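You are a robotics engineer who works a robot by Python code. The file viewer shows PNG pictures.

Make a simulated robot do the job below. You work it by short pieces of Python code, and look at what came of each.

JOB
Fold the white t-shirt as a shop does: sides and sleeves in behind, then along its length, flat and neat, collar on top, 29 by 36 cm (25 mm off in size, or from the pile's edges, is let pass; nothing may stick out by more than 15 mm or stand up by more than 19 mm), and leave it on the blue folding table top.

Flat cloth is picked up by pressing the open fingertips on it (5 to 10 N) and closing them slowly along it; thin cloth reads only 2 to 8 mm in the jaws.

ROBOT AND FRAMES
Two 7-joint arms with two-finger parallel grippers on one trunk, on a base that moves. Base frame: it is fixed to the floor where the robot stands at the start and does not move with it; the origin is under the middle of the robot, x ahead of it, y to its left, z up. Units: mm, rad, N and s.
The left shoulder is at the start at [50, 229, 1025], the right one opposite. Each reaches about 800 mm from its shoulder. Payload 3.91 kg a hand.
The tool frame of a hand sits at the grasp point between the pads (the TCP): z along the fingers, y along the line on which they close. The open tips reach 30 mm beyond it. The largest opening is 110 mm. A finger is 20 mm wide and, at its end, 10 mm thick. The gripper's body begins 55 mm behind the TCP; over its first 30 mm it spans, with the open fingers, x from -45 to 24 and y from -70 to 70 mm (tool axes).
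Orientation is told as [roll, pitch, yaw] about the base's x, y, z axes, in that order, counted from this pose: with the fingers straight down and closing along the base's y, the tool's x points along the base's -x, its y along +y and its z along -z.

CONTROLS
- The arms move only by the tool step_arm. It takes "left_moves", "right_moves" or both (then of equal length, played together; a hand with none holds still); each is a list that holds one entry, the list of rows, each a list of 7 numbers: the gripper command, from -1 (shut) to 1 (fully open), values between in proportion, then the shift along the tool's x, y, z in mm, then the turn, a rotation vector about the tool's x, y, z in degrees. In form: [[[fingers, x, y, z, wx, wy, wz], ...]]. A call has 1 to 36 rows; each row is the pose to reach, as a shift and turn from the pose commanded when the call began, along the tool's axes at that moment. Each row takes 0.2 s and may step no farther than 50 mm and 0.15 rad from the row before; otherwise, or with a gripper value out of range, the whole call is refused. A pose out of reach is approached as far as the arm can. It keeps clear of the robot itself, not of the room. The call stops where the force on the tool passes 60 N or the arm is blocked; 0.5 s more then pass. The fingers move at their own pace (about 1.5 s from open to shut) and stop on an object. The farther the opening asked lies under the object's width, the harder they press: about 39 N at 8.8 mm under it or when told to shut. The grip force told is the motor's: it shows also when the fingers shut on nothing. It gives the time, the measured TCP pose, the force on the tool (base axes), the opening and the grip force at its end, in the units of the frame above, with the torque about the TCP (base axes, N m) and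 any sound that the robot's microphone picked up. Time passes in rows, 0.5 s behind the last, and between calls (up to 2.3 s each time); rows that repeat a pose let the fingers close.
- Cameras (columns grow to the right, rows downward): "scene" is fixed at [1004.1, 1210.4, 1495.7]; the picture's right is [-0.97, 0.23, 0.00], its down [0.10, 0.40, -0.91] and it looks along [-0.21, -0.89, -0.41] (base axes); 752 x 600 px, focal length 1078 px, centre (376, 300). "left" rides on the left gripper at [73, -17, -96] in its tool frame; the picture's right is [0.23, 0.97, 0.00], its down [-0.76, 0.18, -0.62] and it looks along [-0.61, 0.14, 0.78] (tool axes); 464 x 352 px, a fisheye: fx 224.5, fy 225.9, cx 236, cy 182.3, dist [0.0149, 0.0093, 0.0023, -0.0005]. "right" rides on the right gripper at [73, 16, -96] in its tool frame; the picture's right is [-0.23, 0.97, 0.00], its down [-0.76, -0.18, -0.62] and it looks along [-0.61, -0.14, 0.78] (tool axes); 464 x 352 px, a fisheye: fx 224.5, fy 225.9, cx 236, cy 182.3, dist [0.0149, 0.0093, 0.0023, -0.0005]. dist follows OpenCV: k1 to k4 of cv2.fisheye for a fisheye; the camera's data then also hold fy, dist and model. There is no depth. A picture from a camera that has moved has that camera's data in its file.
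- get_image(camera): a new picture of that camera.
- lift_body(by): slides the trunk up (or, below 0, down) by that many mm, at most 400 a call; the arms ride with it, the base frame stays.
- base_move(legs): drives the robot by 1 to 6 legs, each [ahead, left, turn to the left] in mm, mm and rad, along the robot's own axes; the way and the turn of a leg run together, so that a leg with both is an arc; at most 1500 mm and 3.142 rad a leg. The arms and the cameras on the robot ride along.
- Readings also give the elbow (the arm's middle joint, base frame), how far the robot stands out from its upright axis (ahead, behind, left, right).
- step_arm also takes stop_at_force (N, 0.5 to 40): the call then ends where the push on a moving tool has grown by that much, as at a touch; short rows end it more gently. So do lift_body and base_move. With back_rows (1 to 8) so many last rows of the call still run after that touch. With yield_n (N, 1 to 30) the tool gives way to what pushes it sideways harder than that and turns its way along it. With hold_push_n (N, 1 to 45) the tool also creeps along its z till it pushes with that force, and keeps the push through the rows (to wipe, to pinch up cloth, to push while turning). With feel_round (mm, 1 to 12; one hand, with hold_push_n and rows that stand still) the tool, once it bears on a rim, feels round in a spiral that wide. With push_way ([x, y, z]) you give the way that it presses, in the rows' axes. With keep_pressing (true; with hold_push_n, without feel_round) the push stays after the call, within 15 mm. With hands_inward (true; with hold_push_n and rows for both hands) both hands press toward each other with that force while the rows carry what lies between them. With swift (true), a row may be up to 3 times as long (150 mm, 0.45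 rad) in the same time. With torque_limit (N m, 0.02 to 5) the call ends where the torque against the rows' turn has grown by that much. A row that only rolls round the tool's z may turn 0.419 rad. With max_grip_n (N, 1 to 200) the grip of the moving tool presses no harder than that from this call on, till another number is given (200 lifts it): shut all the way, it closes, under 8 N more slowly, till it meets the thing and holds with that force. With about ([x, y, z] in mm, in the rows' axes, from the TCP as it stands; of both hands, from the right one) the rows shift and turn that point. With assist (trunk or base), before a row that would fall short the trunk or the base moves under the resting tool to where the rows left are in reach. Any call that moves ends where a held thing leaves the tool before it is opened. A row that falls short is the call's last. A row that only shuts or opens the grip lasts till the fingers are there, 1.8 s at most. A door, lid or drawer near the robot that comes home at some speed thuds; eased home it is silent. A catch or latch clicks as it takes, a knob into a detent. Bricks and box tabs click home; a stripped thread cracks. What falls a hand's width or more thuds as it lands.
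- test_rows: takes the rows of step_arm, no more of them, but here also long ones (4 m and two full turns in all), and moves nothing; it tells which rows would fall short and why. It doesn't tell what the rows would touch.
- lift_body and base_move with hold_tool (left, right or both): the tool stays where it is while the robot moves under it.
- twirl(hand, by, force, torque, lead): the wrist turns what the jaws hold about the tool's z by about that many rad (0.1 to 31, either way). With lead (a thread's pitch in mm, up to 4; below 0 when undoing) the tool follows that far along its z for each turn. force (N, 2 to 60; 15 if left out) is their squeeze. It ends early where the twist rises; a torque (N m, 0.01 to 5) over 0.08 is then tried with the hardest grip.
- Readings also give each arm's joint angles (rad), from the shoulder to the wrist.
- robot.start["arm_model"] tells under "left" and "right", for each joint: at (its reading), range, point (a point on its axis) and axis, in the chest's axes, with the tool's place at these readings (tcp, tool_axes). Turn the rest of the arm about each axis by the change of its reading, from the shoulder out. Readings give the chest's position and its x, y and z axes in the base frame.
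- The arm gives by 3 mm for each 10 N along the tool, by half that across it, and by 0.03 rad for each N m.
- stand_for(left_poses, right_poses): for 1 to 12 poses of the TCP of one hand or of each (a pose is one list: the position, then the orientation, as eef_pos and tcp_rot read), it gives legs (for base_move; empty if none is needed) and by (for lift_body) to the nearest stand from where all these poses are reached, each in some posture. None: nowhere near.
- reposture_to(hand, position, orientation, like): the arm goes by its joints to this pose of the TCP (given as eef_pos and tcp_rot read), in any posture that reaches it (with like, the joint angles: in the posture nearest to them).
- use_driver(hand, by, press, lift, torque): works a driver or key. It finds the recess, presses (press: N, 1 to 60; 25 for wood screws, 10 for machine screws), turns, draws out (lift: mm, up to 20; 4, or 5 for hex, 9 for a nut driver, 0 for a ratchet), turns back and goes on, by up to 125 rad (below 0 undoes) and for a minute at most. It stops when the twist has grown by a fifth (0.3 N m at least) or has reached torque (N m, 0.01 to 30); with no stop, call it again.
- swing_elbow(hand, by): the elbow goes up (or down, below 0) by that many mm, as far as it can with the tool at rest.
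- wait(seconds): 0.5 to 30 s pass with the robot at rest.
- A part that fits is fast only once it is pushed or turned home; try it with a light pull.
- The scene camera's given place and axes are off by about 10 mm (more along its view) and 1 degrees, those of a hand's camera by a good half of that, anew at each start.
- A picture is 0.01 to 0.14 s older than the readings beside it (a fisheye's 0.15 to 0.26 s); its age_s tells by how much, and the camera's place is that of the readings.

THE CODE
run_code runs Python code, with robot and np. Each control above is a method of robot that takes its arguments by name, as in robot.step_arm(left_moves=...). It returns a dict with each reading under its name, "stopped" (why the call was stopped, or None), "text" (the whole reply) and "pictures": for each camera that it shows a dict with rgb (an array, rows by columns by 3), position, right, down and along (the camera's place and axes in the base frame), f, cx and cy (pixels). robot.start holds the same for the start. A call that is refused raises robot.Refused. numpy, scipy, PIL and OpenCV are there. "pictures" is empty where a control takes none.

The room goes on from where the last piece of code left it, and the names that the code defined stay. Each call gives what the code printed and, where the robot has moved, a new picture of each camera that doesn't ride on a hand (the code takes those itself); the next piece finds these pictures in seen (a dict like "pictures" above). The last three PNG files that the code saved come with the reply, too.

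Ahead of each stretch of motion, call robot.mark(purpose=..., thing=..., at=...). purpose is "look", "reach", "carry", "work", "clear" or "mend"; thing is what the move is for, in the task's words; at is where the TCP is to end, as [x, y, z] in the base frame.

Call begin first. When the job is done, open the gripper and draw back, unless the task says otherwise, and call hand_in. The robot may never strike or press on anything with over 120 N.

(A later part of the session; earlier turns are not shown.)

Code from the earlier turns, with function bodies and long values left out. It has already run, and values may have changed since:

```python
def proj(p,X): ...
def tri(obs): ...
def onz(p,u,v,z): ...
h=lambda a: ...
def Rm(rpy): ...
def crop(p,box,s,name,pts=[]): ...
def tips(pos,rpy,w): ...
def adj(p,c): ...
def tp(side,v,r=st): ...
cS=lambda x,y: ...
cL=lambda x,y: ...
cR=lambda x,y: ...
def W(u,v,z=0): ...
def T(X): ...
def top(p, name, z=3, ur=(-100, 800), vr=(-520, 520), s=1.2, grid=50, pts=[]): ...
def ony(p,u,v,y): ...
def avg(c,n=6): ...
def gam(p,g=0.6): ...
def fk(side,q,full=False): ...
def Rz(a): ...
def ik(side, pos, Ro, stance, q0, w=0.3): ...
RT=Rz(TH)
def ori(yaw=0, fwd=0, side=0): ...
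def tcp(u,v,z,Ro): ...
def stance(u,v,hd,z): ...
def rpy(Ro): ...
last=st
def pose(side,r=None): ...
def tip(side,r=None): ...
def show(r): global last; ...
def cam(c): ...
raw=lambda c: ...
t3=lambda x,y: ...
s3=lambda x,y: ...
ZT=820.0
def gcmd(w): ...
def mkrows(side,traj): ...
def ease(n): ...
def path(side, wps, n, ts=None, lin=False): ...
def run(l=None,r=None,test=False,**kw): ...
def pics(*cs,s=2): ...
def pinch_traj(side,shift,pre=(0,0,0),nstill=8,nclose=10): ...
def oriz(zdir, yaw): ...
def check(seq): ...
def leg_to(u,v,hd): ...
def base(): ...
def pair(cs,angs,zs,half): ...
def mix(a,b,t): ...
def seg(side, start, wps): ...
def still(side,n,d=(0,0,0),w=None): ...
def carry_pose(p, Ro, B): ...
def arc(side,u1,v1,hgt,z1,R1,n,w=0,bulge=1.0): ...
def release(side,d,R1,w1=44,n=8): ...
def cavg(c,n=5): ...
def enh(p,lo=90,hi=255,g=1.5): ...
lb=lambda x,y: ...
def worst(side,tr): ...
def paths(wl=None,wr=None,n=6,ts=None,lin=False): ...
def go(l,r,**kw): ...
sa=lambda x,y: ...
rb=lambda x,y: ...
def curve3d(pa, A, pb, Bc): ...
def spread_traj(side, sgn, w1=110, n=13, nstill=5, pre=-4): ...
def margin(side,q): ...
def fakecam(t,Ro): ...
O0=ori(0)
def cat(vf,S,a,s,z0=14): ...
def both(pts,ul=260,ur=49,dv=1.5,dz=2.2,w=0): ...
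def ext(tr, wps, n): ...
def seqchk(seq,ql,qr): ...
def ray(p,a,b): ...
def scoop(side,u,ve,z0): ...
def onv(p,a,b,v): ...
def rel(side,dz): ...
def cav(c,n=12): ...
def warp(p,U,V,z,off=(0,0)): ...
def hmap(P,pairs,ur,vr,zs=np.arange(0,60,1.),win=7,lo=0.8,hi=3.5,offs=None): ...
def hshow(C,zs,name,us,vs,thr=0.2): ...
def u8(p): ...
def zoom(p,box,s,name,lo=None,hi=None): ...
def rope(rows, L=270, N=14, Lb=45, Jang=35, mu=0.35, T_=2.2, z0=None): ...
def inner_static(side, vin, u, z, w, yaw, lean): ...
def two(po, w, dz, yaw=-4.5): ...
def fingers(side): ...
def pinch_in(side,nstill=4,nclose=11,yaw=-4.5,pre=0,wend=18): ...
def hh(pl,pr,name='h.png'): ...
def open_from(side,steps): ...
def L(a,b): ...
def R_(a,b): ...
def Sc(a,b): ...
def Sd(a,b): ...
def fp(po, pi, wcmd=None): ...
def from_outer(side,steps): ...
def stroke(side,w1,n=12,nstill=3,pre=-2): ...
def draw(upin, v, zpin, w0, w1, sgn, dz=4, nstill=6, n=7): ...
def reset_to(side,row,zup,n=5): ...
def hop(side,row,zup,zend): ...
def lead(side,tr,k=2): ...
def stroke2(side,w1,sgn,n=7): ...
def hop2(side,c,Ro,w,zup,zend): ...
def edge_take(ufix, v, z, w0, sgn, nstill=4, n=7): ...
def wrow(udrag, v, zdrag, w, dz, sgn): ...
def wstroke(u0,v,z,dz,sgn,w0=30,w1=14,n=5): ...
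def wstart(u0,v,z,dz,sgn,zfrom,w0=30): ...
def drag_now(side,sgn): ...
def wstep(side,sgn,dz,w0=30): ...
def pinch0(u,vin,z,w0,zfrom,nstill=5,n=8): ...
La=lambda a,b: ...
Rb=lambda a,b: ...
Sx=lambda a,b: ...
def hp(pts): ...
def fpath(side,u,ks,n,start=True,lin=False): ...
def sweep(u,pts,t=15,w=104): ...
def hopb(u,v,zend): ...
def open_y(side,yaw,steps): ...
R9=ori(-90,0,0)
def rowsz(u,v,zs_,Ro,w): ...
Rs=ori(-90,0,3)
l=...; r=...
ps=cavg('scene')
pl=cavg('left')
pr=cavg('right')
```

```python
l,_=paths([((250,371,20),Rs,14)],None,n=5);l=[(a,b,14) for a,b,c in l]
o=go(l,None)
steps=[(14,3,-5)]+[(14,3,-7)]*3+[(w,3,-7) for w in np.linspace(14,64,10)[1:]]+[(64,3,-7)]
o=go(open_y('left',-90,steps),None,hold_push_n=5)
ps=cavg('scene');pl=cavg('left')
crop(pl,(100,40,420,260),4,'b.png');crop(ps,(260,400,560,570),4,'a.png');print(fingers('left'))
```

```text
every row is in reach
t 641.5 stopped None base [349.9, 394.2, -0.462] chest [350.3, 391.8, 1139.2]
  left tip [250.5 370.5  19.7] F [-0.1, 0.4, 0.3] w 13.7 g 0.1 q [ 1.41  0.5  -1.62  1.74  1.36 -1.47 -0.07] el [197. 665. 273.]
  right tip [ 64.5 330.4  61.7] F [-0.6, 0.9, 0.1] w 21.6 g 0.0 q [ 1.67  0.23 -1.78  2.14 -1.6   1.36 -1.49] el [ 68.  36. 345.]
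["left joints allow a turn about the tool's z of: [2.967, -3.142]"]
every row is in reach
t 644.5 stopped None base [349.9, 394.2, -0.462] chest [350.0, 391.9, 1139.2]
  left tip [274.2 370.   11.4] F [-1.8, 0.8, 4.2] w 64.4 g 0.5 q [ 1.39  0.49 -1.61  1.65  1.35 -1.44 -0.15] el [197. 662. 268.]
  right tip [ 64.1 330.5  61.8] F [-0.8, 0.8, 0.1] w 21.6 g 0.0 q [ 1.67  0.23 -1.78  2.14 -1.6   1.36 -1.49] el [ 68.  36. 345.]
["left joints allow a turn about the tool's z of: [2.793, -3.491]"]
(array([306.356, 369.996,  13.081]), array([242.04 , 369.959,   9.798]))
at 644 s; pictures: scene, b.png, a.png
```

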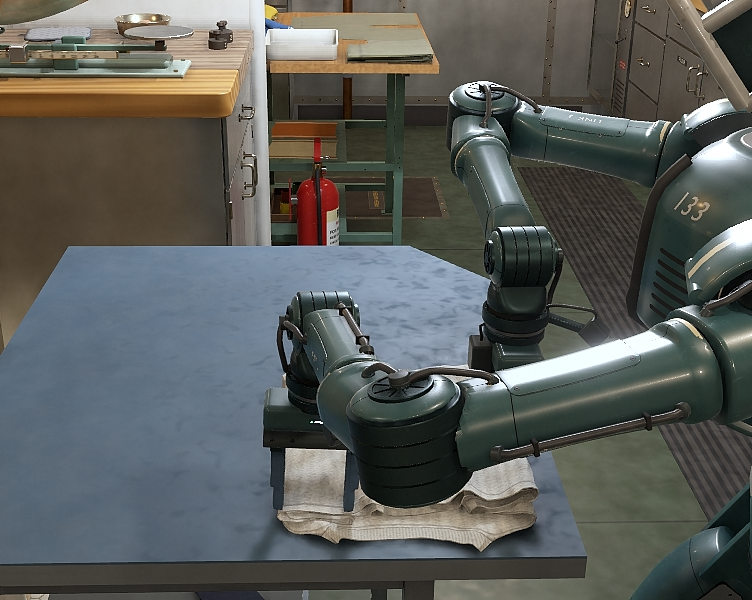

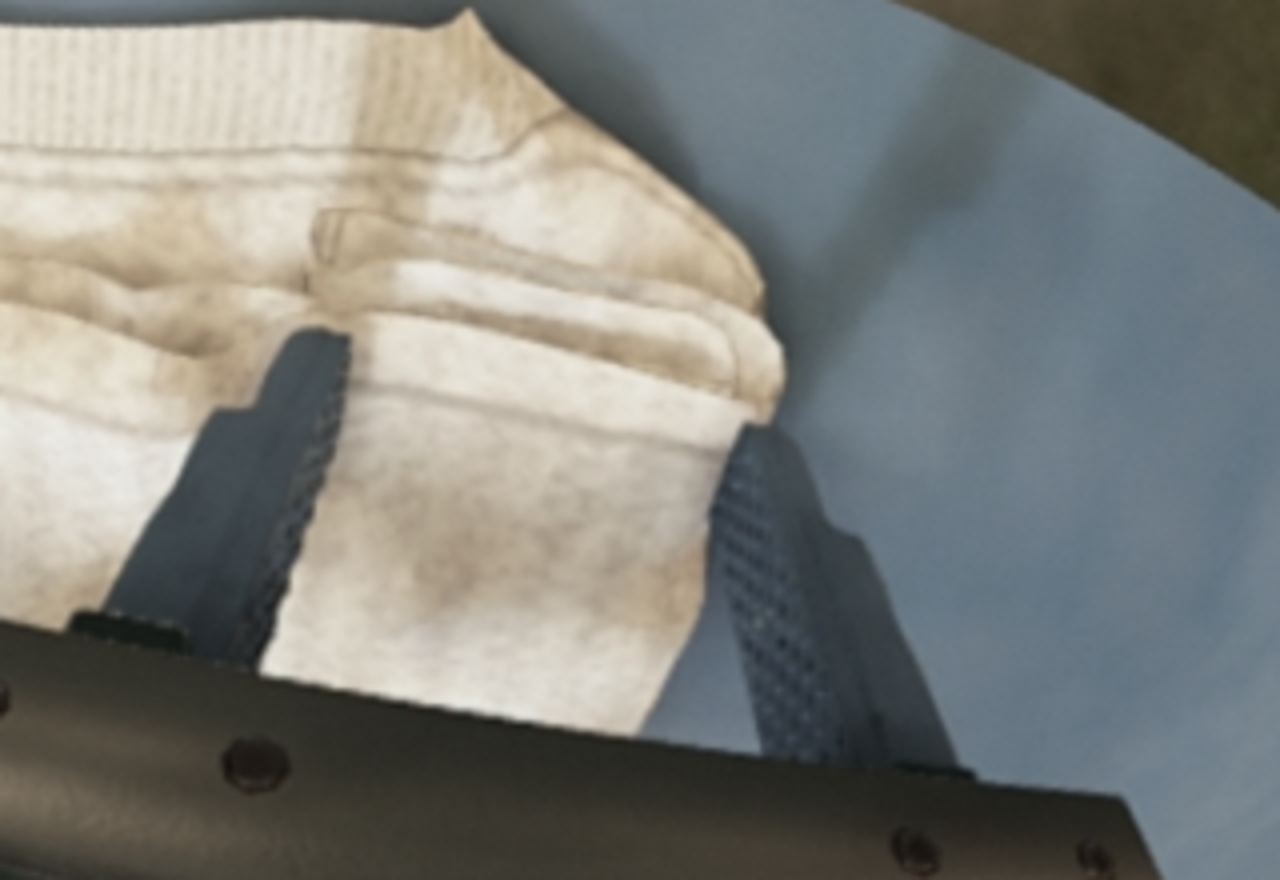

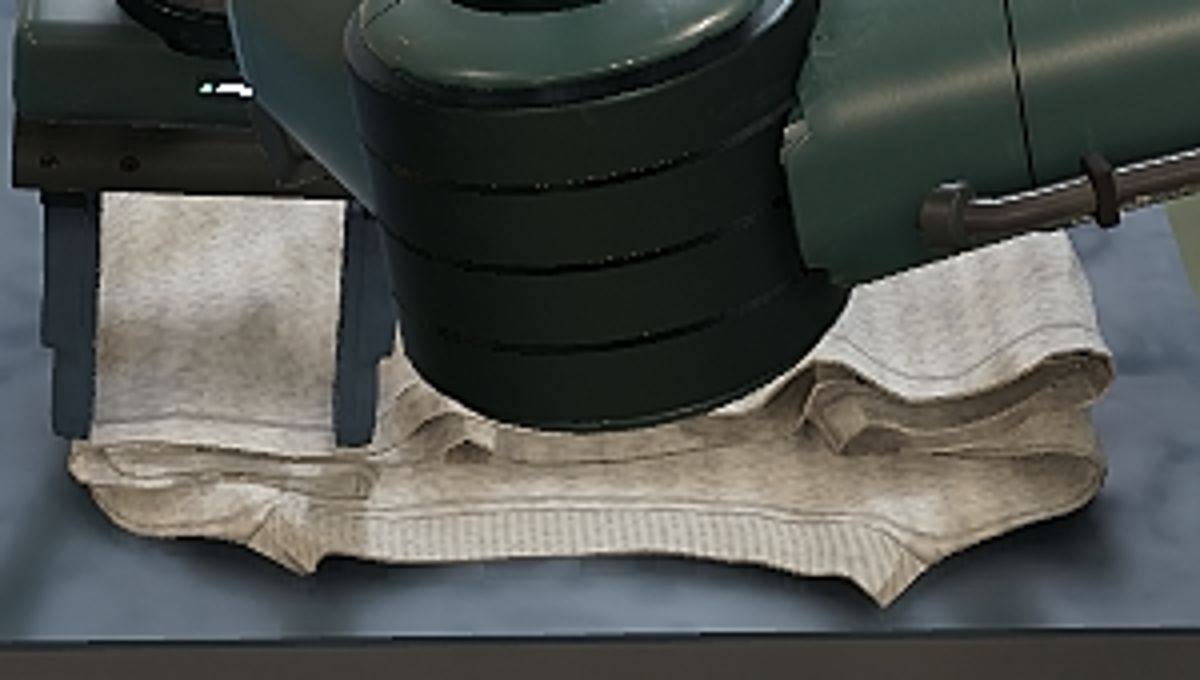

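```python
ql=np.array([1.45,0.26,-1.67,1.41,1.46,-1.49,1.41]);qr=np.array(last['right_joint angles'])
print('slide');seqchk([((-209,397,-14,1140),(278,66,v,10,0)) for v in (335,437)],ql,qr)
for st in [(-280,612,-3,1140),(-265,612,-3,1140)]:
  print('scoop',st);seqchk([(st,(280,65,v,z,t)) for v,z,t in [(450,70,-10),(520,50,-45),(520,-10,-58),(430,-10,-58),(457,3,-58),(480,100,-40),(538,325,0),(524,229,0)]],ql,qr)
crop(pl,(0,0,464,352),2,'b.png')
```

```text
slide
(-209, 397, -14) (335, 10, 0) [ 1.43  0.35 -1.66  1.47  1.45 -1.42  1.38] 0.0 [202. 622. 276.] | [ 1.58  0.2  -1.89  2.08 -1.73  1.29 -1.48] 0.0 [ 72.  47. 315.]
(-209, 397, -14) (437, 10, 0) [ 1.43  0.67 -1.67  1.72  1.43 -1.4   1.31] 0.0 [183. 717. 283.] | [ 1.52 -0.13 -1.82  1.83 -1.69  1.35 -1.41] 0.0 [ 94. 146. 299.]
scoop (-280, 612, -3, 1140)
(-280, 612, -3) (450, 70, -10) [ 1.51 -0.35 -1.57  0.42  1.64 -1.38  0.81] 3.4 [ 59. 698. 301.] | [ 1.76  0.62 -1.89  2.14 -1.57  1.48 -1.69] 0.0 [  9. 203. 364.]
(-280, 612, -3) (520, 50, -45) [ 1.2   0.28 -1.3   1.13  1.77 -1.    0.68] 0.0 [ 70. 890. 216.] | [ 1.66 -0.08 -2.03  1.66 -1.45  1.89 -1.49] 0.0 [ 67. 406. 340.]
(-280, 612, -3) (520, -10, -58) [ 0.98  0.25 -1.15  0.98  1.93 -0.92  0.29] 0.0 [ 42. 884. 157.] | [ 1.48 -0.27 -2.22  1.38 -1.5   1.96 -1.53] 0.0 [ 55. 462. 282.]
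(-280, 612, -3) (430, -10, -58) [ 1.03 -0.02 -1.18  0.72  1.9  -0.87  0.28] 0.0 [ 50. 800. 168.] | [ 1.56 -0.03 -2.29  1.66 -1.57  1.87 -1.49] 0.0 [ 68. 389. 304.]
(-280, 612, -3) (457, 3, -58) [ 1.03  0.09 -1.18  0.86  1.9  -0.88  0.34] 0.0 [ 52. 834. 167.] | [ 1.57 -0.09 -2.24  1.61 -1.52  1.91 -1.49] 0.0 [ 67. 408. 306.]
(-280, 612, -3) (480, 100, -40) [ 1.32  0.15 -1.29  1.07  1.68 -1.11  0.83] 0.0 [ 84. 849. 249.] | [ 1.8   0.13 -1.95  1.87 -1.41  1.87 -1.52] 0.0 [ 60. 343. 383.]
(-280, 612, -3) (538, 325, 0) [ 1.99 -0.35 -1.57  0.21  1.8  -1.89  0.65] 9.4 [ 35. 699. 435.] | [ 2.06  0.43 -1.38  1.79 -1.03  1.83 -1.72] 0.0 [  6. 256. 459.]
(-280, 612, -3) (524, 229, 0) [ 1.83 -0.27 -1.61  0.46  1.78 -1.74  0.8 ] 0.0 [ 60. 722. 393.] | [ 1.9   0.52 -1.49  2.   -1.2   1.67 -1.68] 0.0 [ 13. 230. 413.]
scoop (-265, 612, -3, 1140)
(-265, 612, -3) (450, 70, -10) [ 1.49 -0.3  -1.52  0.56  1.57 -1.41  0.9 ] 0.0 [ 80. 713. 297.] | [ 1.76  0.63 -1.9   2.2  -1.58  1.48 -1.65] 0.0 [ 22. 201. 364.]
(-265, 612, -3) (520, 50, -45) [ 1.15  0.3  -1.23  1.22  1.67 -1.02  0.75] 0.0 [ 78. 898. 202.] | [ 1.66 -0.08 -2.02  1.71 -1.44  1.88 -1.44] 0.0 [ 82. 407. 340.]
(-265, 612, -3) (520, -10, -58) [ 0.93  0.28 -1.11  1.08  1.84 -0.91  0.36] 0.0 [ 48. 894. 146.] | [ 1.48 -0.27 -2.21  1.43 -1.48  1.96 -1.48] 0.0 [ 70. 462. 281.]
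(-265, 612, -3) (430, -10, -58) [ 1.    0.04 -1.2   0.85  1.86 -0.83  0.36] 0.0 [ 62. 817. 160.] | [ 1.56 -0.03 -2.29  1.7  -1.55  1.87 -1.44] 0.0 [ 83. 390. 303.]
(-265, 612, -3) (457, 3, -58) [ 1.01  0.14 -1.2   0.97  1.85 -0.84  0.41] 0.0 [ 63. 848. 161.] | [ 1.57 -0.09 -2.24  1.66 -1.51  1.91 -1.44] 0.0 [ 82. 408. 306.]
(-265, 612, -3) (480, 100, -40) [ 1.31  0.18 -1.3   1.16  1.66 -1.1   0.9 ] 0.0 [ 98. 860. 246.] | [ 1.8   0.13 -1.94  1.92 -1.4   1.87 -1.47] 0.0 [ 75. 343. 382.]
(-265, 612, -3) (538, 325, 0) [ 1.99 -0.35 -1.56  0.23  1.8  -1.92  0.68] 0.8 [ 49. 699. 437.] | [ 2.06  0.44 -1.36  1.84 -1.01  1.83 -1.67] 0.0 [ 20. 253. 459.]
(-265, 612, -3) (524, 229, 0) [ 1.83 -0.19 -1.59  0.65  1.78 -1.73  0.91] 0.0 [ 83. 745. 397.] | [ 1.9   0.53 -1.47  2.05 -1.19  1.67 -1.63] 0.0 [ 27. 228. 412.]
at 644 s; pictures: b.png
```

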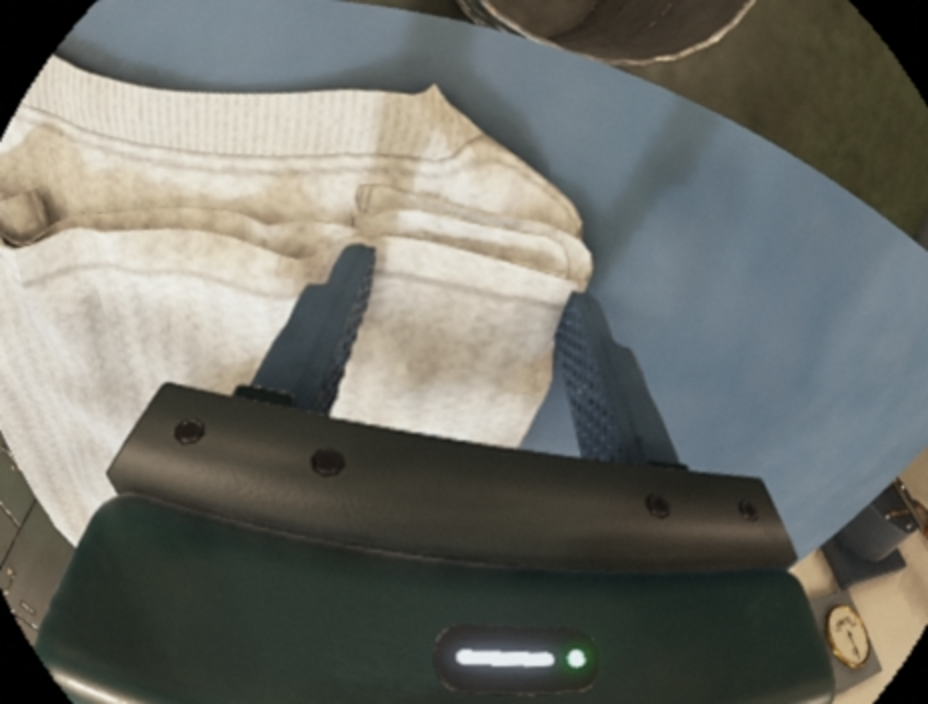

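```python
robot.mark(purpose="work",thing="white t-shirt: slide its collar end over the table edge to grasp it",at=tcp(266,437,12,R9).tolist())
l,r=paths([((274,368,36),ori(-90,0,2),60),((276,345,42),R9,40),((277,335,19),R9,30)],[((65,332,40),O0,20),((66,333,15),O0,20)],n=8)
o=go(l,r)
pL=tip('left')+[0,0,-5];pR=tip('right')+[0,0,-5]
e=np.clip(ease(13),0,1);D=np.array([-12,102,0.])
l=[(pL,R9,30)]*3+[(pL+D*s,R9,30) for s in e]+[(pL+D,R9,30)]
r=[(pR,O0,20)]*3+[(pR+D*s,O0,20) for s in e]+[(pR+D,O0,20)]
o=go(l,r,hold_push_n=4)
ps=cavg('scene');pl=cavg('left');pr=cavg('right')
hh(pl,pr);crop(ps,(240,380,600,600),4,'a.png')
```

```text
every row is in reach
t 646.6 stopped None base [349.9, 394.2, -0.462] chest [350.3, 391.9, 1139.3]
  left tip [277.9 335.7  17. ] F [0.0, 0.4, 0.8] w 30.2 g 0.1 q [ 1.39  0.37 -1.58  1.49  1.41 -1.48 -0.19] el [201. 624. 267.]
  right tip [ 66.3 333.1  14.3] F [-0.7, 0.7, 0.6] w 18.5 g 0.1 q [ 1.58  0.2  -1.88  2.09 -1.72  1.3  -1.48] el [ 73.  43. 317.]
["left joints allow a turn about the tool's z of: [2.793, -3.491]", "right joints allow a turn about the tool's z of: [4.538, -1.396]"]
every row is in reach
t 650.3 stopped None base [349.9, 394.2, -0.462] chest [349.9, 391.7, 1139.3]
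  left tip [266.9 436.3  12.2] F [-0.8, -0.6, 3.8] w 30.2 g 0.1 q [ 1.36  0.69 -1.57  1.78  1.38 -1.47 -0.23] el [178. 723. 266.]
  right tip [ 54.2 434.8   9.5] F [-0.9, -0.2, 3.5] w 18.5 g 0.1 q [ 1.52 -0.13 -1.83  1.87 -1.7   1.35 -1.36] el [ 95. 145. 299.]
["left joints allow a turn about the tool's z of: [2.793, -3.316]", "right joints allow a turn about the tool's z of: [4.538, -1.571]"]
at 651 s; pictures: scene, h.png, a.png
```

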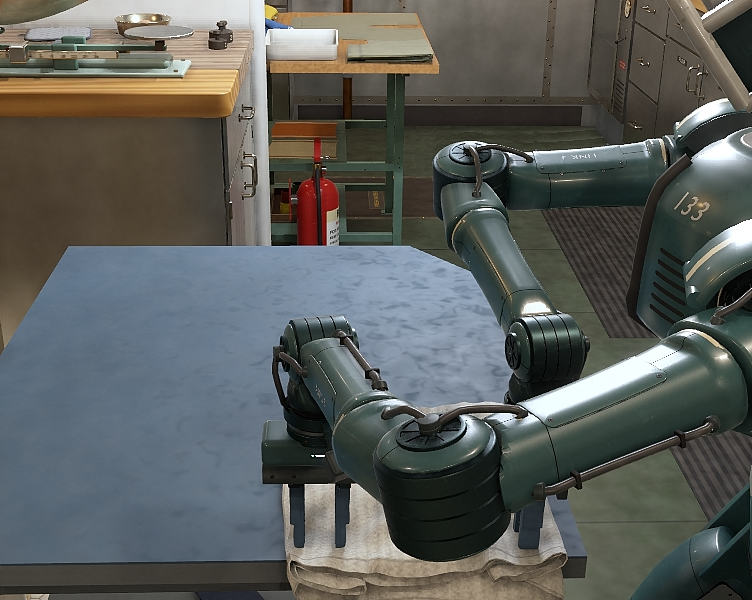

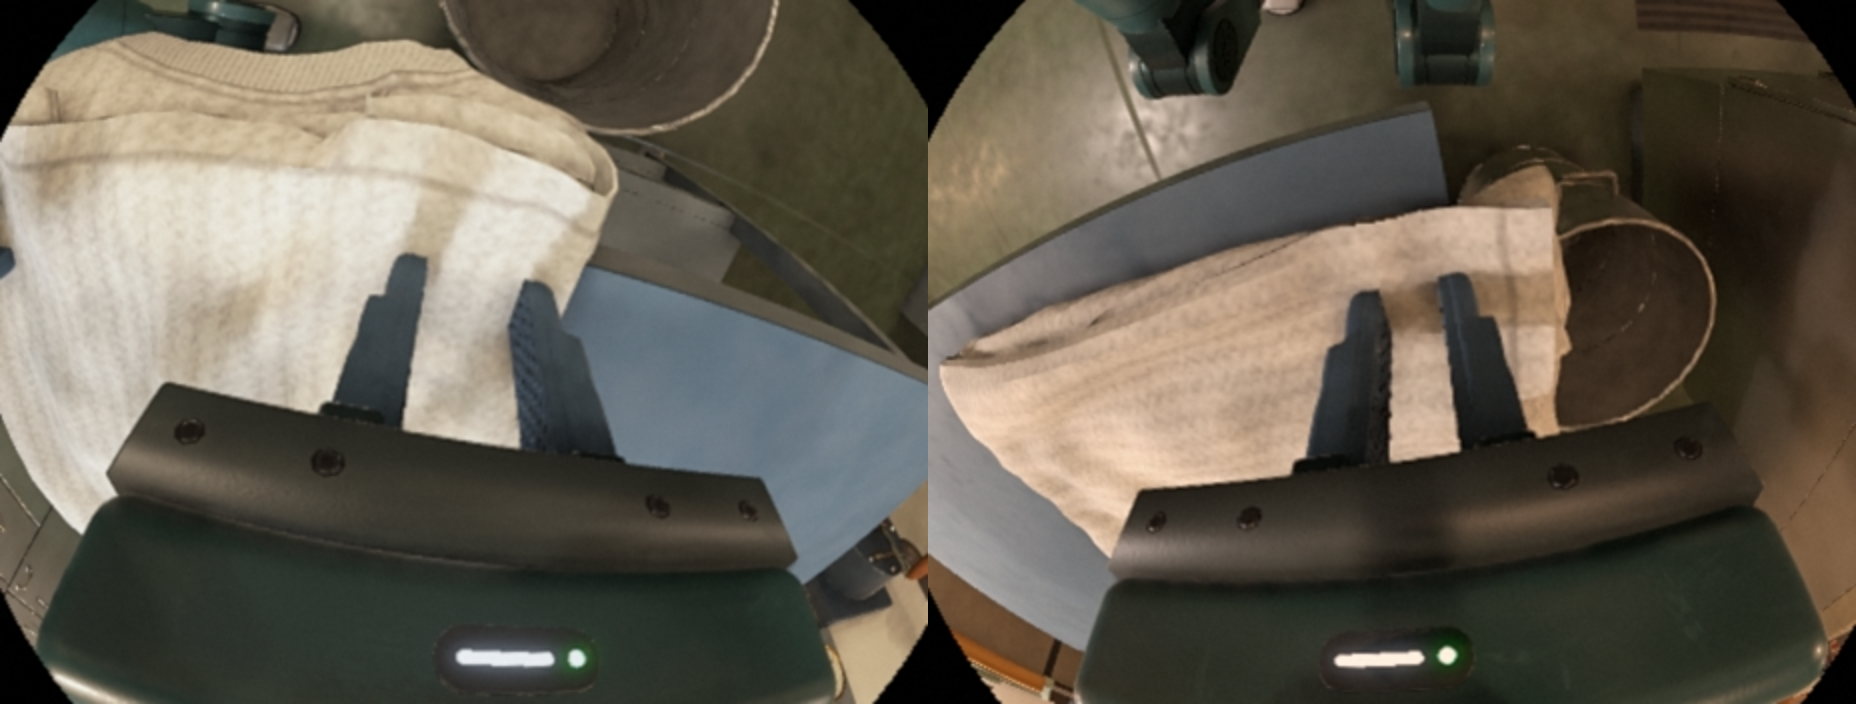

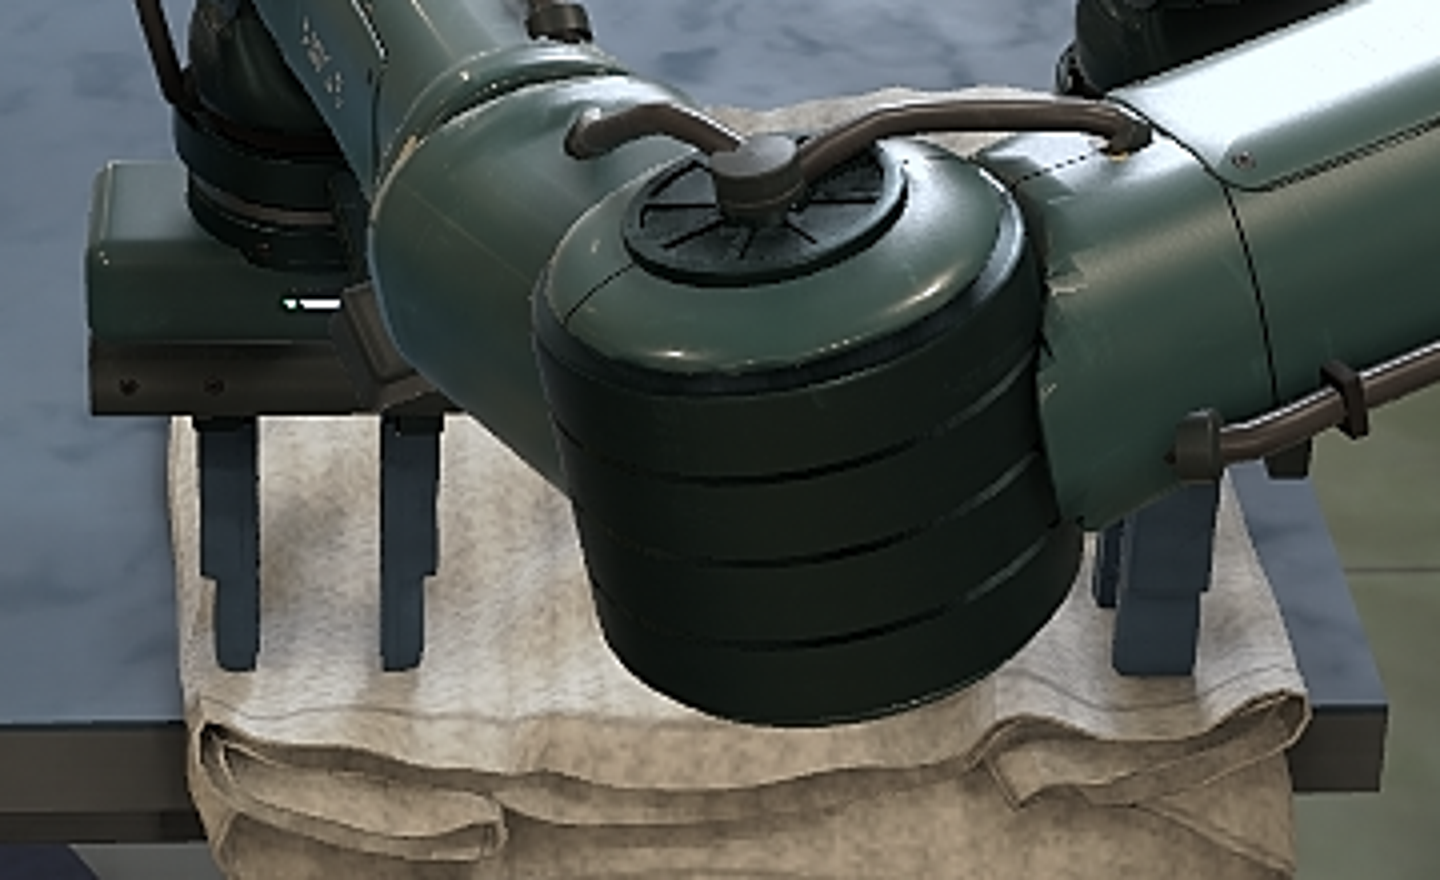

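```python
ql=np.array([1.45,0.6,-1.67,1.7,1.46,-1.49,1.3]);qr=np.array(last['right_joint angles'])
seqchk([((-209,397,-14,1140),(262,54,455,85,-5)),((-245,505,-8,1140),(262,54,455,85,-5)),((-280,612,-3,1140),(262,54,455,85,-5))]+[((-280,612,-3,1140),(267,54,v,z,t)) for v,z,t in [(500,80,-30),(520,40,-50),(515,-10,-58),(430,-10,-58),(538,325,0),(524,229,0)]],ql,qr)
top(pl,'c.png',z=10,ur=(0,330),vr=(380,560),s=3,grid=20)
print([T(onz(pr,a,b,ZT+z)).round() for a,b,z in [(312,105,25),(314,150,15),(314,190,15),(253,105,0)]])
```

```text
(-209, 397, -14) (455, 85, -5) [ 1.52  0.82 -1.56  1.89  1.55 -1.47  1.31] 0.0 [166. 759. 309.] | [ 1.65 -0.23 -1.66  1.79 -1.51  1.53 -1.37] 0.0 [ 94. 178. 340.]
(-245, 505, -8) (455, 85, -5) [ 1.53  0.29 -1.56  1.39  1.56 -1.48  1.24] 0.0 [146. 751. 308.] | [ 1.67  0.23 -1.71  2.07 -1.53  1.51 -1.46] 0.0 [ 67. 177. 346.]
(-280, 612, -3) (455, 85, -5) [ 1.54 -0.35 -1.57  0.5   1.6  -1.48  0.9 ] 1.1 [ 59. 698. 311.] | [ 1.69  0.7  -1.76  2.21 -1.57  1.52 -1.7 ] 0.0 [ -5. 182. 346.]
(-280, 612, -3) (500, 80, -30) [ 1.38  0.16 -1.4   1.12  1.64 -1.17  0.94] 0.0 [ 87. 851. 264.] | [ 1.71  0.2  -1.86  1.94 -1.49  1.8  -1.48] 0.0 [ 61. 322. 357.]
(-280, 612, -3) (520, 40, -50) [ 1.11  0.32 -1.24  1.2   1.77 -0.95  0.63] 0.0 [ 57. 904. 192.] | [ 1.6  -0.13 -2.05  1.62 -1.47  1.96 -1.46] 0.0 [ 66. 422. 320.]
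(-280, 612, -3) (515, -10, -58) [ 0.95  0.27 -1.14  1.05  1.87 -0.9   0.35] 0.0 [ 37. 890. 150.] | [ 1.48 -0.25 -2.21  1.44 -1.5   1.96 -1.49] 0.0 [ 57. 457. 282.]
(-280, 612, -3) (430, -10, -58) [ 1.01  0.03 -1.2   0.83  1.87 -0.83  0.35] 0.0 [ 48. 815. 161.] | [ 1.56 -0.03 -2.28  1.69 -1.56  1.87 -1.45] 0.0 [ 68. 389. 302.]
(-280, 612, -3) (538, 325, 0) [ 1.99 -0.35 -1.57  0.23  1.81 -1.92  0.67] 1.9 [ 34. 699. 437.] | [ 2.06  0.44 -1.37  1.83 -1.02  1.82 -1.68] 0.0 [  5. 254. 459.]
(-280, 612, -3) (524, 229, 0) [ 1.83 -0.2  -1.6   0.63  1.79 -1.73  0.9 ] 0.0 [ 67. 743. 397.] | [ 1.9   0.53 -1.48  2.04 -1.19  1.67 -1.65] 0.0 [ 12. 228. 413.]
[array([ 23., 480.,  25.]), array([ 59., 483.,  15.]), array([ 94., 482.,  15.]), array([ 26., 449.,   0.])]
at 651 s; pictures: c.png
```

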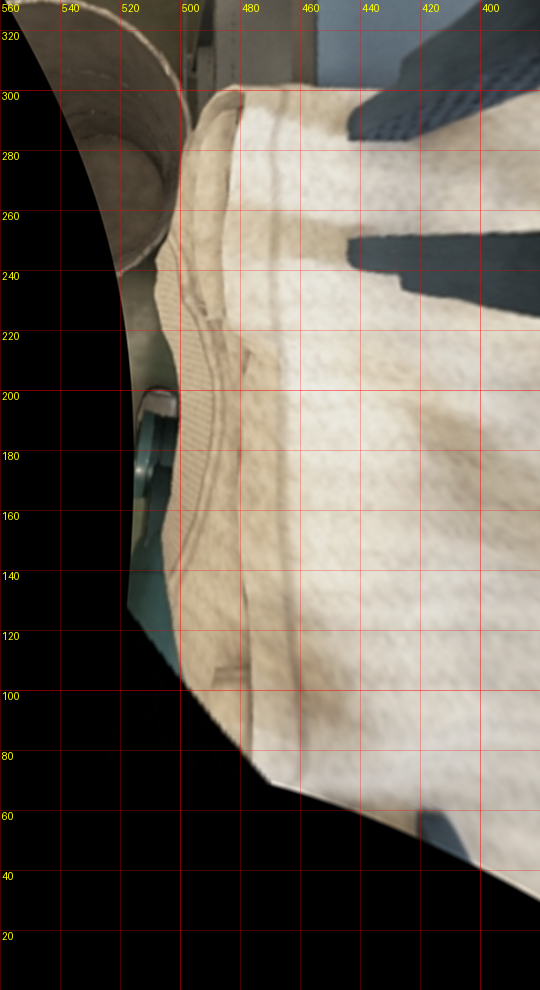

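```python
Rg=ori(0,0,-58);yv=RT.T@Rg[:,1]
robot.mark(purpose="reach",thing="white t-shirt: overhanging collar end",at=tcp(267,457,3,Rg).tolist())
l,r=paths([((267,437,42),ori(-86,0,0),34),((264,452,85),ori(-40,0,-4),70),((260,464,92),ori(0,0,-8),110)],[((54,436,40),O0,26),((54,446,80),ori(0,0,-3),70),((54,455,88),ori(0,0,-6),110)],n=12)
o=go(l,r)
o=robot.base_move(legs=[leg_to(-278,612,-3)],hold_tool='both');show(o);print(base())
wl=[((264,505,85),ori(0,0,-28),110),((267,528,52),ori(0,0,-50),110),((267,524,22),Rg,110)]
wr=[((54,503,82),ori(0,0,-27),110),((54,526,48),ori(0,0,-50),110),((54,522,18),Rg,110)]
l,r=paths(wl,wr,n=9)
o=run(l,r,test=True)
for a in (l[-1],r[-1]): print(a[0]+yv*55,a[0]-yv*55)
```

```text
every row is in reach
t 654.6 stopped None base [349.9, 394.2, -0.462] chest [350.2, 392.1, 1141.0]
  left tip [259.8 465.2  89.7] F [-0.5, 0.3, 0.0] w 109.5 g 0.1 q [ 1.41  0.89 -1.42  1.93  1.53 -1.49  1.27] el [153. 778. 291.]
  right tip [ 55.2 455.4  86.6] F [-0.7, 1.0, -0.2] w 109.8 g 0.0 q [ 1.66 -0.25 -1.67  1.76 -1.48  1.54 -1.38] el [ 94. 183. 344.]
["left joints allow a turn about the tool's z of: [4.189, -1.745]", "right joints allow a turn about the tool's z of: [4.363, -1.571]"]
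t 659.7 stopped None base [329.5, 612.5, -0.271] chest [331.0, 614.8, 1140.6]
  left tip [263.  464.   89.8] F [-0.7, 0.2, 0.1] w 109.5 g 0.0 q [ 1.49 -0.23 -1.43  0.7   1.48 -1.5   0.97] el [ 78. 730. 299.]
  right tip [ 57.4 454.4  86.5] F [-0.9, 0.8, -0.2] w 109.8 g 0.1 q [ 1.69  0.68 -1.76  2.2  -1.57  1.54 -1.68] el [  7. 186. 348.]
[-275.6  606.    -3.1]
every row is in reach
[267.    553.146 -24.643] [267.    494.854  68.643]
[ 54.    551.146 -28.643] [ 54.    492.854  64.643]
at 660 s; pictures: scene
```

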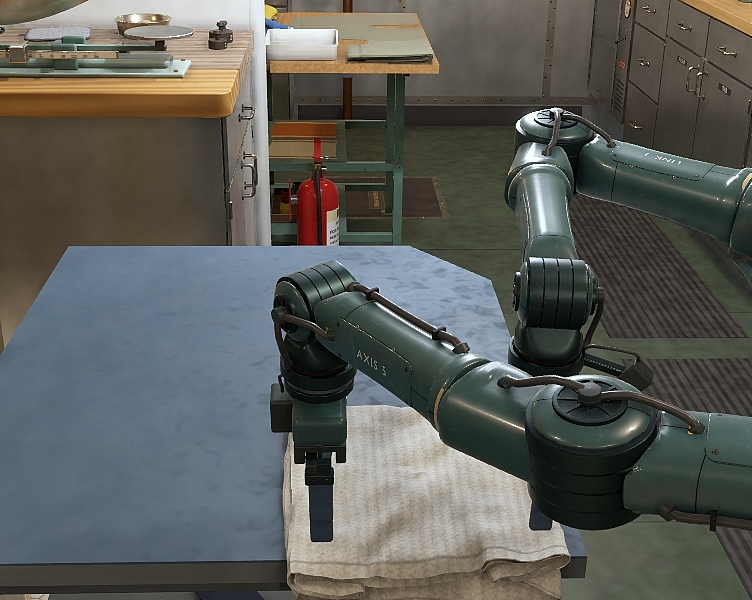

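```python
wl=[((265,483,84),ori(0,0,-30),110),((267,492,52),ori(0,0,-50),110),((267,493,14),Rg,110)]
wr=[((55,480,80),ori(0,0,-30),110),((54,491,48),ori(0,0,-50),110),((54,492,10),Rg,110)]
l,r=paths(wl,wr,n=9)
o=go(l,r)
ps=cavg('scene');pl=cavg('left');pr=cavg('right')
hh(pl,pr);print(fingers('left'),fingers('right'))
```

```text
every row is in reach
t 662.6 stopped None base [329.5, 612.5, -0.271] chest [330.0, 612.9, 1140.1]
  left tip [266.5 490.4  16. ] F [-0.6, 0.3, 0.3] w 109.5 g 0.1 q [ 0.93  0.23 -1.06  1.12  1.73 -0.93  0.47] el [ 41. 877. 146.]
  right tip [ 53.3 492.   10.4] F [-1.1, 0.9, -0.2] w 109.8 g 0.1 q [ 1.6  -0.23 -2.25  1.56 -1.4   1.89 -1.45] el [ 66. 447. 317.]
["left joints allow a turn about the tool's z of: [3.316, -2.618]", "right joints allow a turn about the tool's z of: [4.538, -1.396]", 'the left forearm leant on something, up to 24 N']
(array([266.778, 519.605, -30.315]), array([266.212, 461.272,  62.353])) (array([ 53.661, 521.279, -36.042]), array([ 52.987, 462.79 ,  56.88 ]))
at 663 s; pictures: scene, h.png
```

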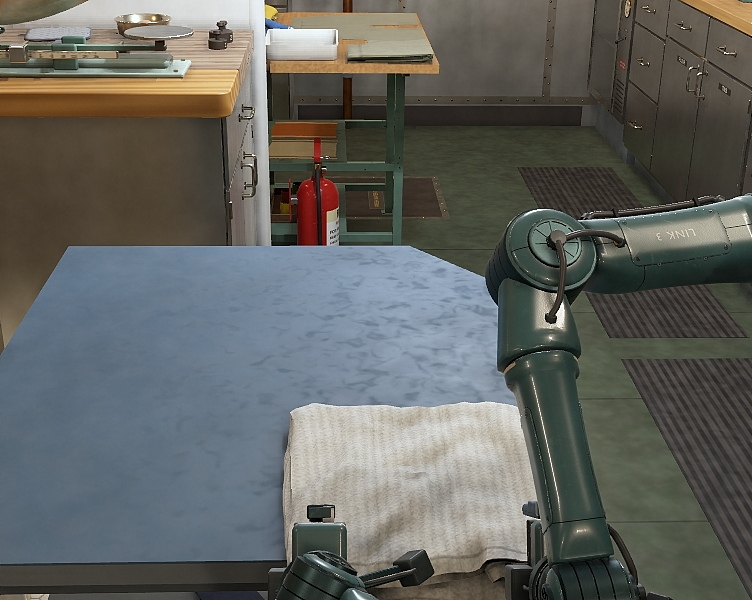

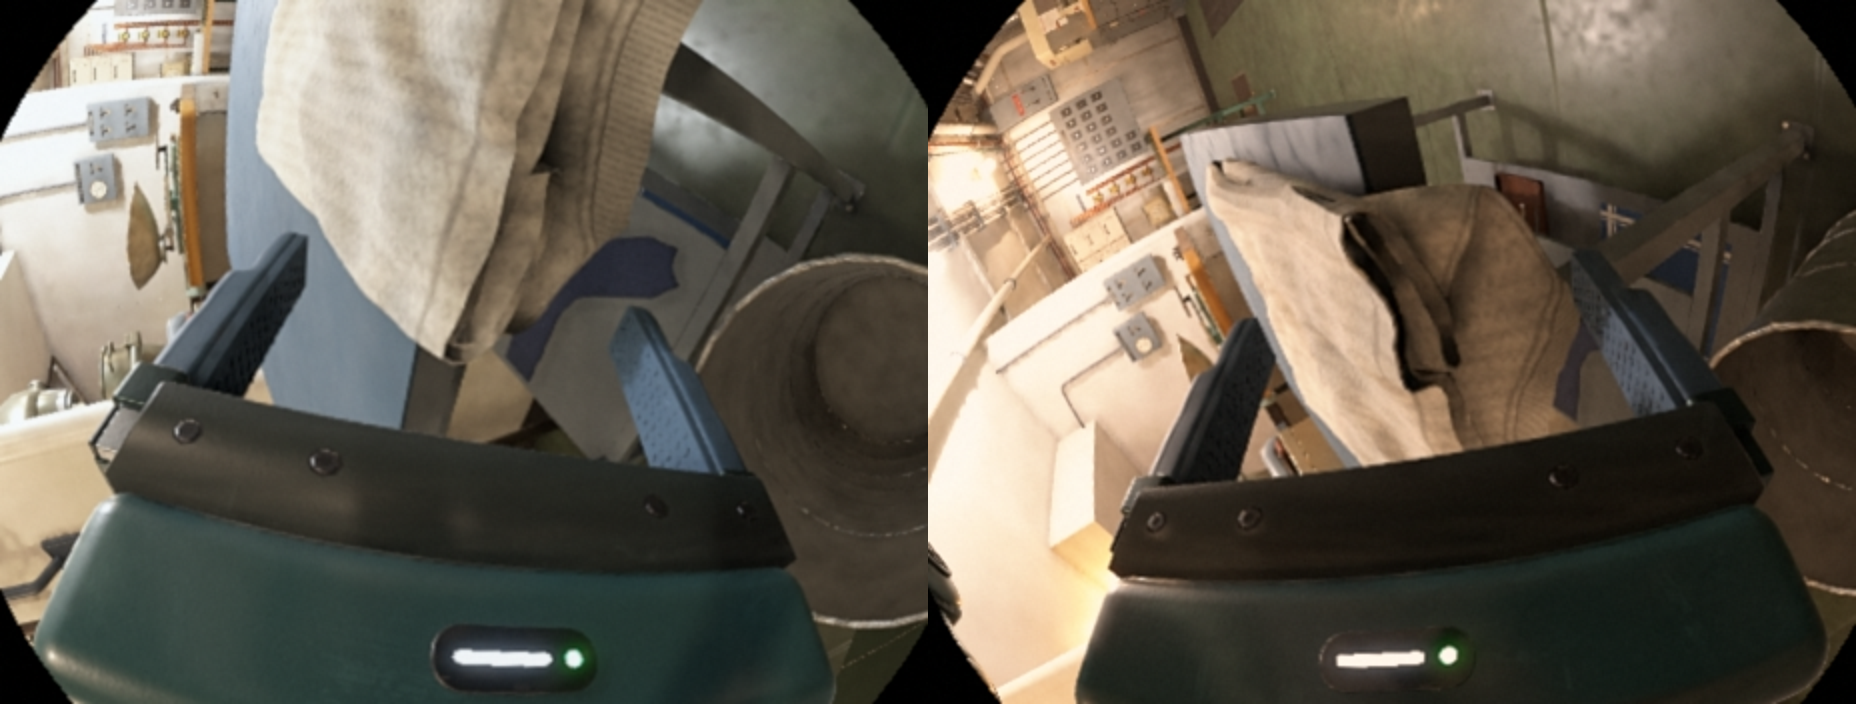

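```python
def onu(p,a,b,u):
    o_,d_=ray(p,a,b);c=T(o_);d=RT.T@d_;return (c+d*(u-c[0])/d[0]).round(1)
print(o['text'])
for a,b in [(312,115),(300,124),(283,142),(262,165),(250,168),(223,179)]: print('L',(a,b),[tuple(onu(pl,a,b,u)[1:]) for u in (235,257,277,298)])
for a,b in [(281,93),(300,110),(320,140),(326,160),(208,108),(235,170)]: print('R',(a,b),[tuple(onu(pr,a,b,u)[1:]) for u in (20,44,64,88)])
print('table edge R',[tuple(onu(pr,a,b,u)) for a,b,u in [(208,58,-3),(240,48,-3),(219,95,20)]],'L',[tuple(onu(pl,a,b,u)) for a,b,u in [(207,172,305),(231,182,305)]])
crop(pl,(190,40,380,240),5,'a.png');crop(pr,(170,40,380,240),5,'b.png')
```

```text
time_s: 662.6
left_eef_pos: [839.4, 408.1, 852.0]
left_tcp_rot: [-1.009, -0.007, -0.215]
left_force: [-0.6, 0.3, 0.3]
left_moment: [0.0, -0.04, 0.08]
left_gripper_width: 109.5
left_grasp_force: 0.1
left_joint angles: [0.932, 0.234, -1.056, 1.122, 1.726, -0.93, 0.471]
left_elbow: [697.0, 809.0, 966.0]
right_eef_pos: [631.7, 455.4, 846.4]
right_tcp_rot: [-1.009, -0.005, -0.22]
right_force: [-1.1, 0.9, -0.2]
right_moment: [-0.12, -0.09, 0.14]
right_gripper_width: 109.8
right_grasp_force: 0.1
right_joint angles: [1.602, -0.227, -2.253, 1.562, -1.4, 1.887, -1.452]
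right_elbow: [629.0, 384.1, 1137.1]
left joints allow a turn about the tool's z of: [3.316, -2.618]
right joints allow a turn about the tool's z of: [4.538, -1.396]
the left forearm leant on something, up to 24 N
trunk travel left (down, up): [-361.0, 142.0]
robot x, y, heading: [329.5, 612.5, -0.271]
stands out: [590.0, 300.0, 360.0, 300.0]
chest position: [330.0, 612.9, 1140.1]
chest axes: [[0.9646, -0.2638, 0.0005], [0.2638, 0.9646, 0.0026], [-0.0012, -0.0024, 1.0]]
L (312, 115) [(np.float64(507.4), np.float64(-28.3)), (np.float64(462.8), np.float64(-95.2)), (np.float64(422.2), np.float64(-156.1)), (np.float64(379.6), np.float64(-220.0))]
L (300, 124) [(np.float64(519.5), np.float64(-2.5)), (np.float64(481.3), np.float64(-55.6)), (np.float64(446.6), np.float64(-104.0)), (np.float64(410.1), np.float64(-154.8))]
L (283, 142) [(np.float64(535.1), np.float64(25.9)), (np.float64(505.1), np.float64(-12.3)), (np.float64(477.9), np.float64(-46.9)), (np.float64(449.4), np.float64(-83.3))]
L (262, 165) [(np.float64(547.2), np.float64(47.5)), (np.float64(523.7), np.float64(20.9)), (np.float64(502.4), np.float64(-3.4)), (np.float64(479.9), np.float64(-28.8))]
L (250, 168) [(np.float64(547.6), np.float64(53.1)), (np.float64(524.3), np.float64(29.4)), (np.float64(503.1), np.float64(7.9)), (np.float64(480.9), np.float64(-14.7))]
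L (223, 179) [(np.float64(550.1), np.float64(65.0)), (np.float64(528.1), np.float64(47.6)), (np.float64(508.2), np.float64(31.9)), (np.float64(487.2), np.float64(15.3))]
R (281, 93) [(np.float64(504.4), np.float64(-20.9)), (np.float64(449.0), np.float64(-67.0)), (np.float64(402.8), np.float64(-105.4)), (np.float64(347.4), np.float64(-151.4))]
R (300, 110) [(np.float64(532.9), np.float64(-7.8)), (np.float64(492.6), np.float64(-46.8)), (np.float64(459.1), np.float64(-79.4)), (np.float64(418.8), np.float64(-118.4))]
R (320, 140) [(np.float64(559.2), np.float64(8.6)), (np.float64(532.9), np.float64(-21.8)), (np.float64(511.0), np.float64(-47.1)), (np.float64(484.7), np.float64(-77.5))]
R (326, 160) [(np.float64(569.1), np.float64(17.2)), (np.float64(548.1), np.float64(-8.6)), (np.float64(530.5), np.float64(-30.1)), (np.float64(509.5), np.float64(-55.9))]
R (208, 108) [(np.float64(477.4), np.float64(17.5)), (np.float64(407.7), np.float64(-8.1)), (np.float64(349.6), np.float64(-29.4)), (np.float64(279.9), np.float64(-55.0))]
R (235, 170) [(np.float64(548.8), np.float64(41.4)), (np.float64(517.0), np.float64(28.4)), (np.float64(490.5), np.float64(17.6)), (np.float64(458.7), np.float64(4.6))]
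table edge R [(np.float64(-3.0), np.float64(413.5), np.float64(-20.7)), (np.float64(-3.0), np.float64(415.0), np.float64(-55.2)), (np.float64(20.0), np.float64(460.8), np.float64(0.2))] L [(np.float64(305.0), np.float64(468.6), np.float64(18.6)), (np.float64(305.0), np.float64(485.3), np.float64(5.2))]
at 663 s; pictures: a.png, b.png
```

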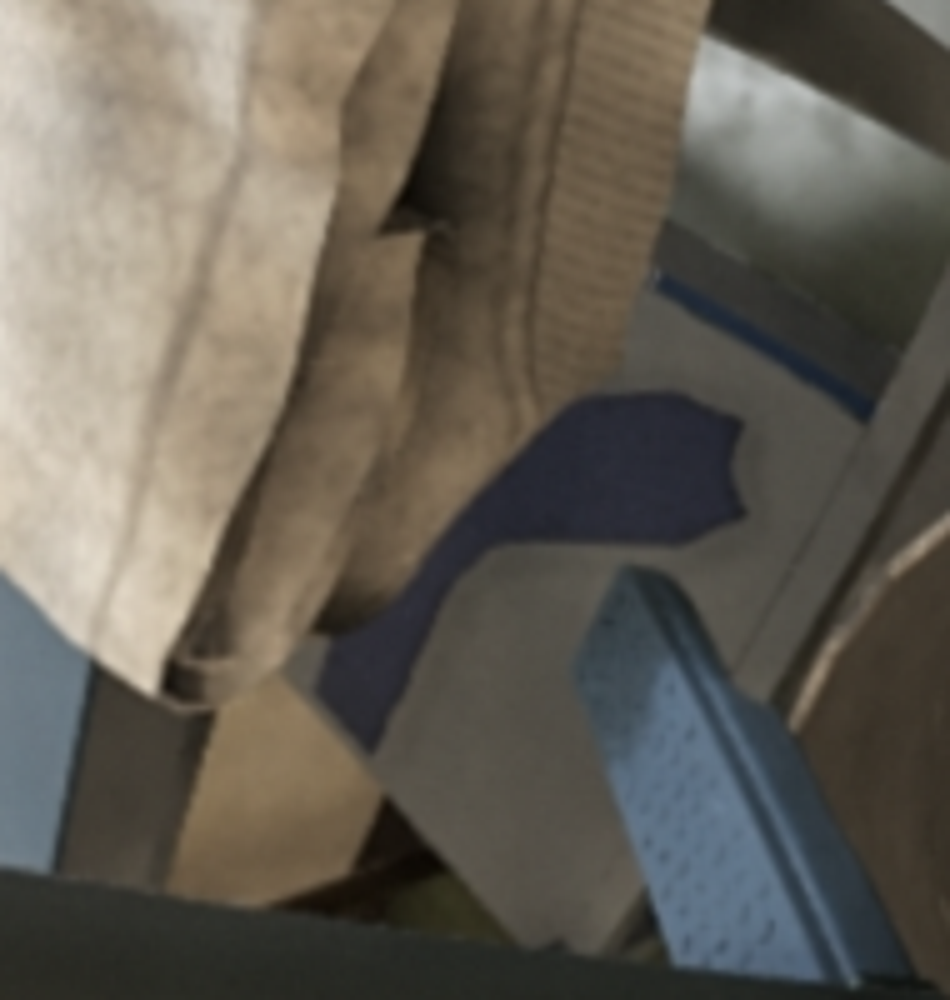

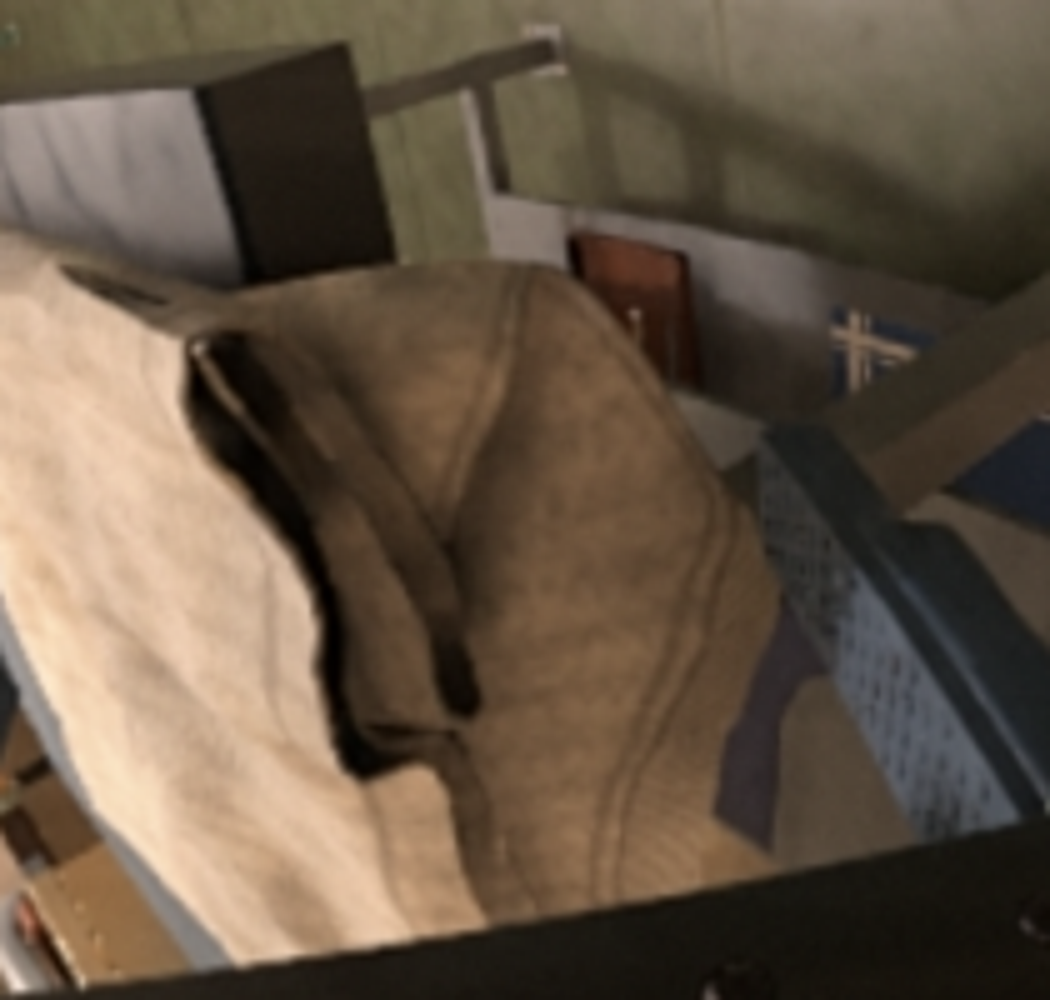

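```python
def lowrows(u,pts,off=(0,0,0)):
    tr=[]
    for v,z,t,w,*wc in pts:
        Ro=ori(0,0,t);y=RT.T@Ro[:,1];tr.append((np.array([u,v,z])-y*w/2-np.array(off),Ro,wc[0] if wc else w))
    return tr
PL=[(517,-30,-53,110),(513,-34,-49,110),(506,-42,-48,110),(495,-48,-49,110),(480,-49,-51,110),(468,-48,-54,110),(462,-46,-56,110)]
PR=[(521,-43,-58,110),(518,-54,-58,110),(510,-62,-58,110),(496,-64,-58,110),(480,-62,-58,110),(466,-59,-58,110),(459,-56,-58,110)]
l=lowrows(267,PL,(0.5,2.6,-2));r=lowrows(54,PR)
q=np.array(last['left_joint angles']);B=stance(*base(),1140)
for c,Ro,w in [(tip('left'),Rg,110)]+lowrows(267,PL)+lowrows(267,[(463,-35,-58,90),(464,-11,-58,62),(460,1,-58,9)]):
    q,e1,el=ik('left',tcp(*c,Ro),Ro,B,q);print(c.round(),T(el).round(),round(e1,1))
print(worst('left',l),worst('right',r))
```

```text
[266. 490.  16.] [ 41. 875. 146.] 0.0
[267. 484.  14.] [ 50. 867. 158.] 0.0
[267. 477.   8.] [ 55. 856. 166.] 0.0
[267. 469.  -1.] [ 56. 846. 166.] 0.0
[267. 459.  -6.] [ 55. 836. 163.] 0.0
[267. 445.  -6.] [ 53. 826. 160.] 0.0
[267. 436.  -4.] [ 50. 820. 155.] 0.0
[267. 431.  -0.] [ 48. 817. 152.] 0.0
[267. 439.   3.] [ 45. 827. 147.] 0.0
[267. 448.  15.] [ 47. 838. 150.] 0.0
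[267. 458.   5.] [ 43. 844. 145.] 0.0
0.5811971554499611 0.33592740617910594
at 663 s; pictures: none, as the robot has not moved
```

```python
o=go(l,r)
pl=cavg('left',3);pr=cavg('right',3)
hh(pl,pr);print(fingers('left'),fingers('right'))
```

```text
every row is in reach
t 665.1 stopped None base [329.5, 612.6, -0.271] chest [331.0, 615.0, 1140.5]
  left tip [267.4 431.9  -0.1] F [-0.5, 0.5, -0.1] w 109.5 g 0.0 q [ 0.98  0.04 -1.11  0.92  1.7  -0.89  0.46] el [ 49. 818. 155.]
  right tip [ 54.8 429.7 -10.2] F [-1.0, 1.0, -0.3] w 109.8 g 0.0 q [ 1.6  -0.09 -2.35  1.7  -1.49  1.8  -1.44] el [ 73. 404. 317.]
["left joints allow a turn about the tool's z of: [3.316, -2.618]", "right joints allow a turn about the tool's z of: [4.363, -1.571]", 'the left forearm leant on something, up to 24 N']
(array([267.308, 462.329, -45.585]), array([267.576, 401.425,  45.414])) (array([ 54.551, 458.522, -56.978]), array([ 55.122, 400.965,  36.525]))
at 667 s; pictures: scene, h.png
```

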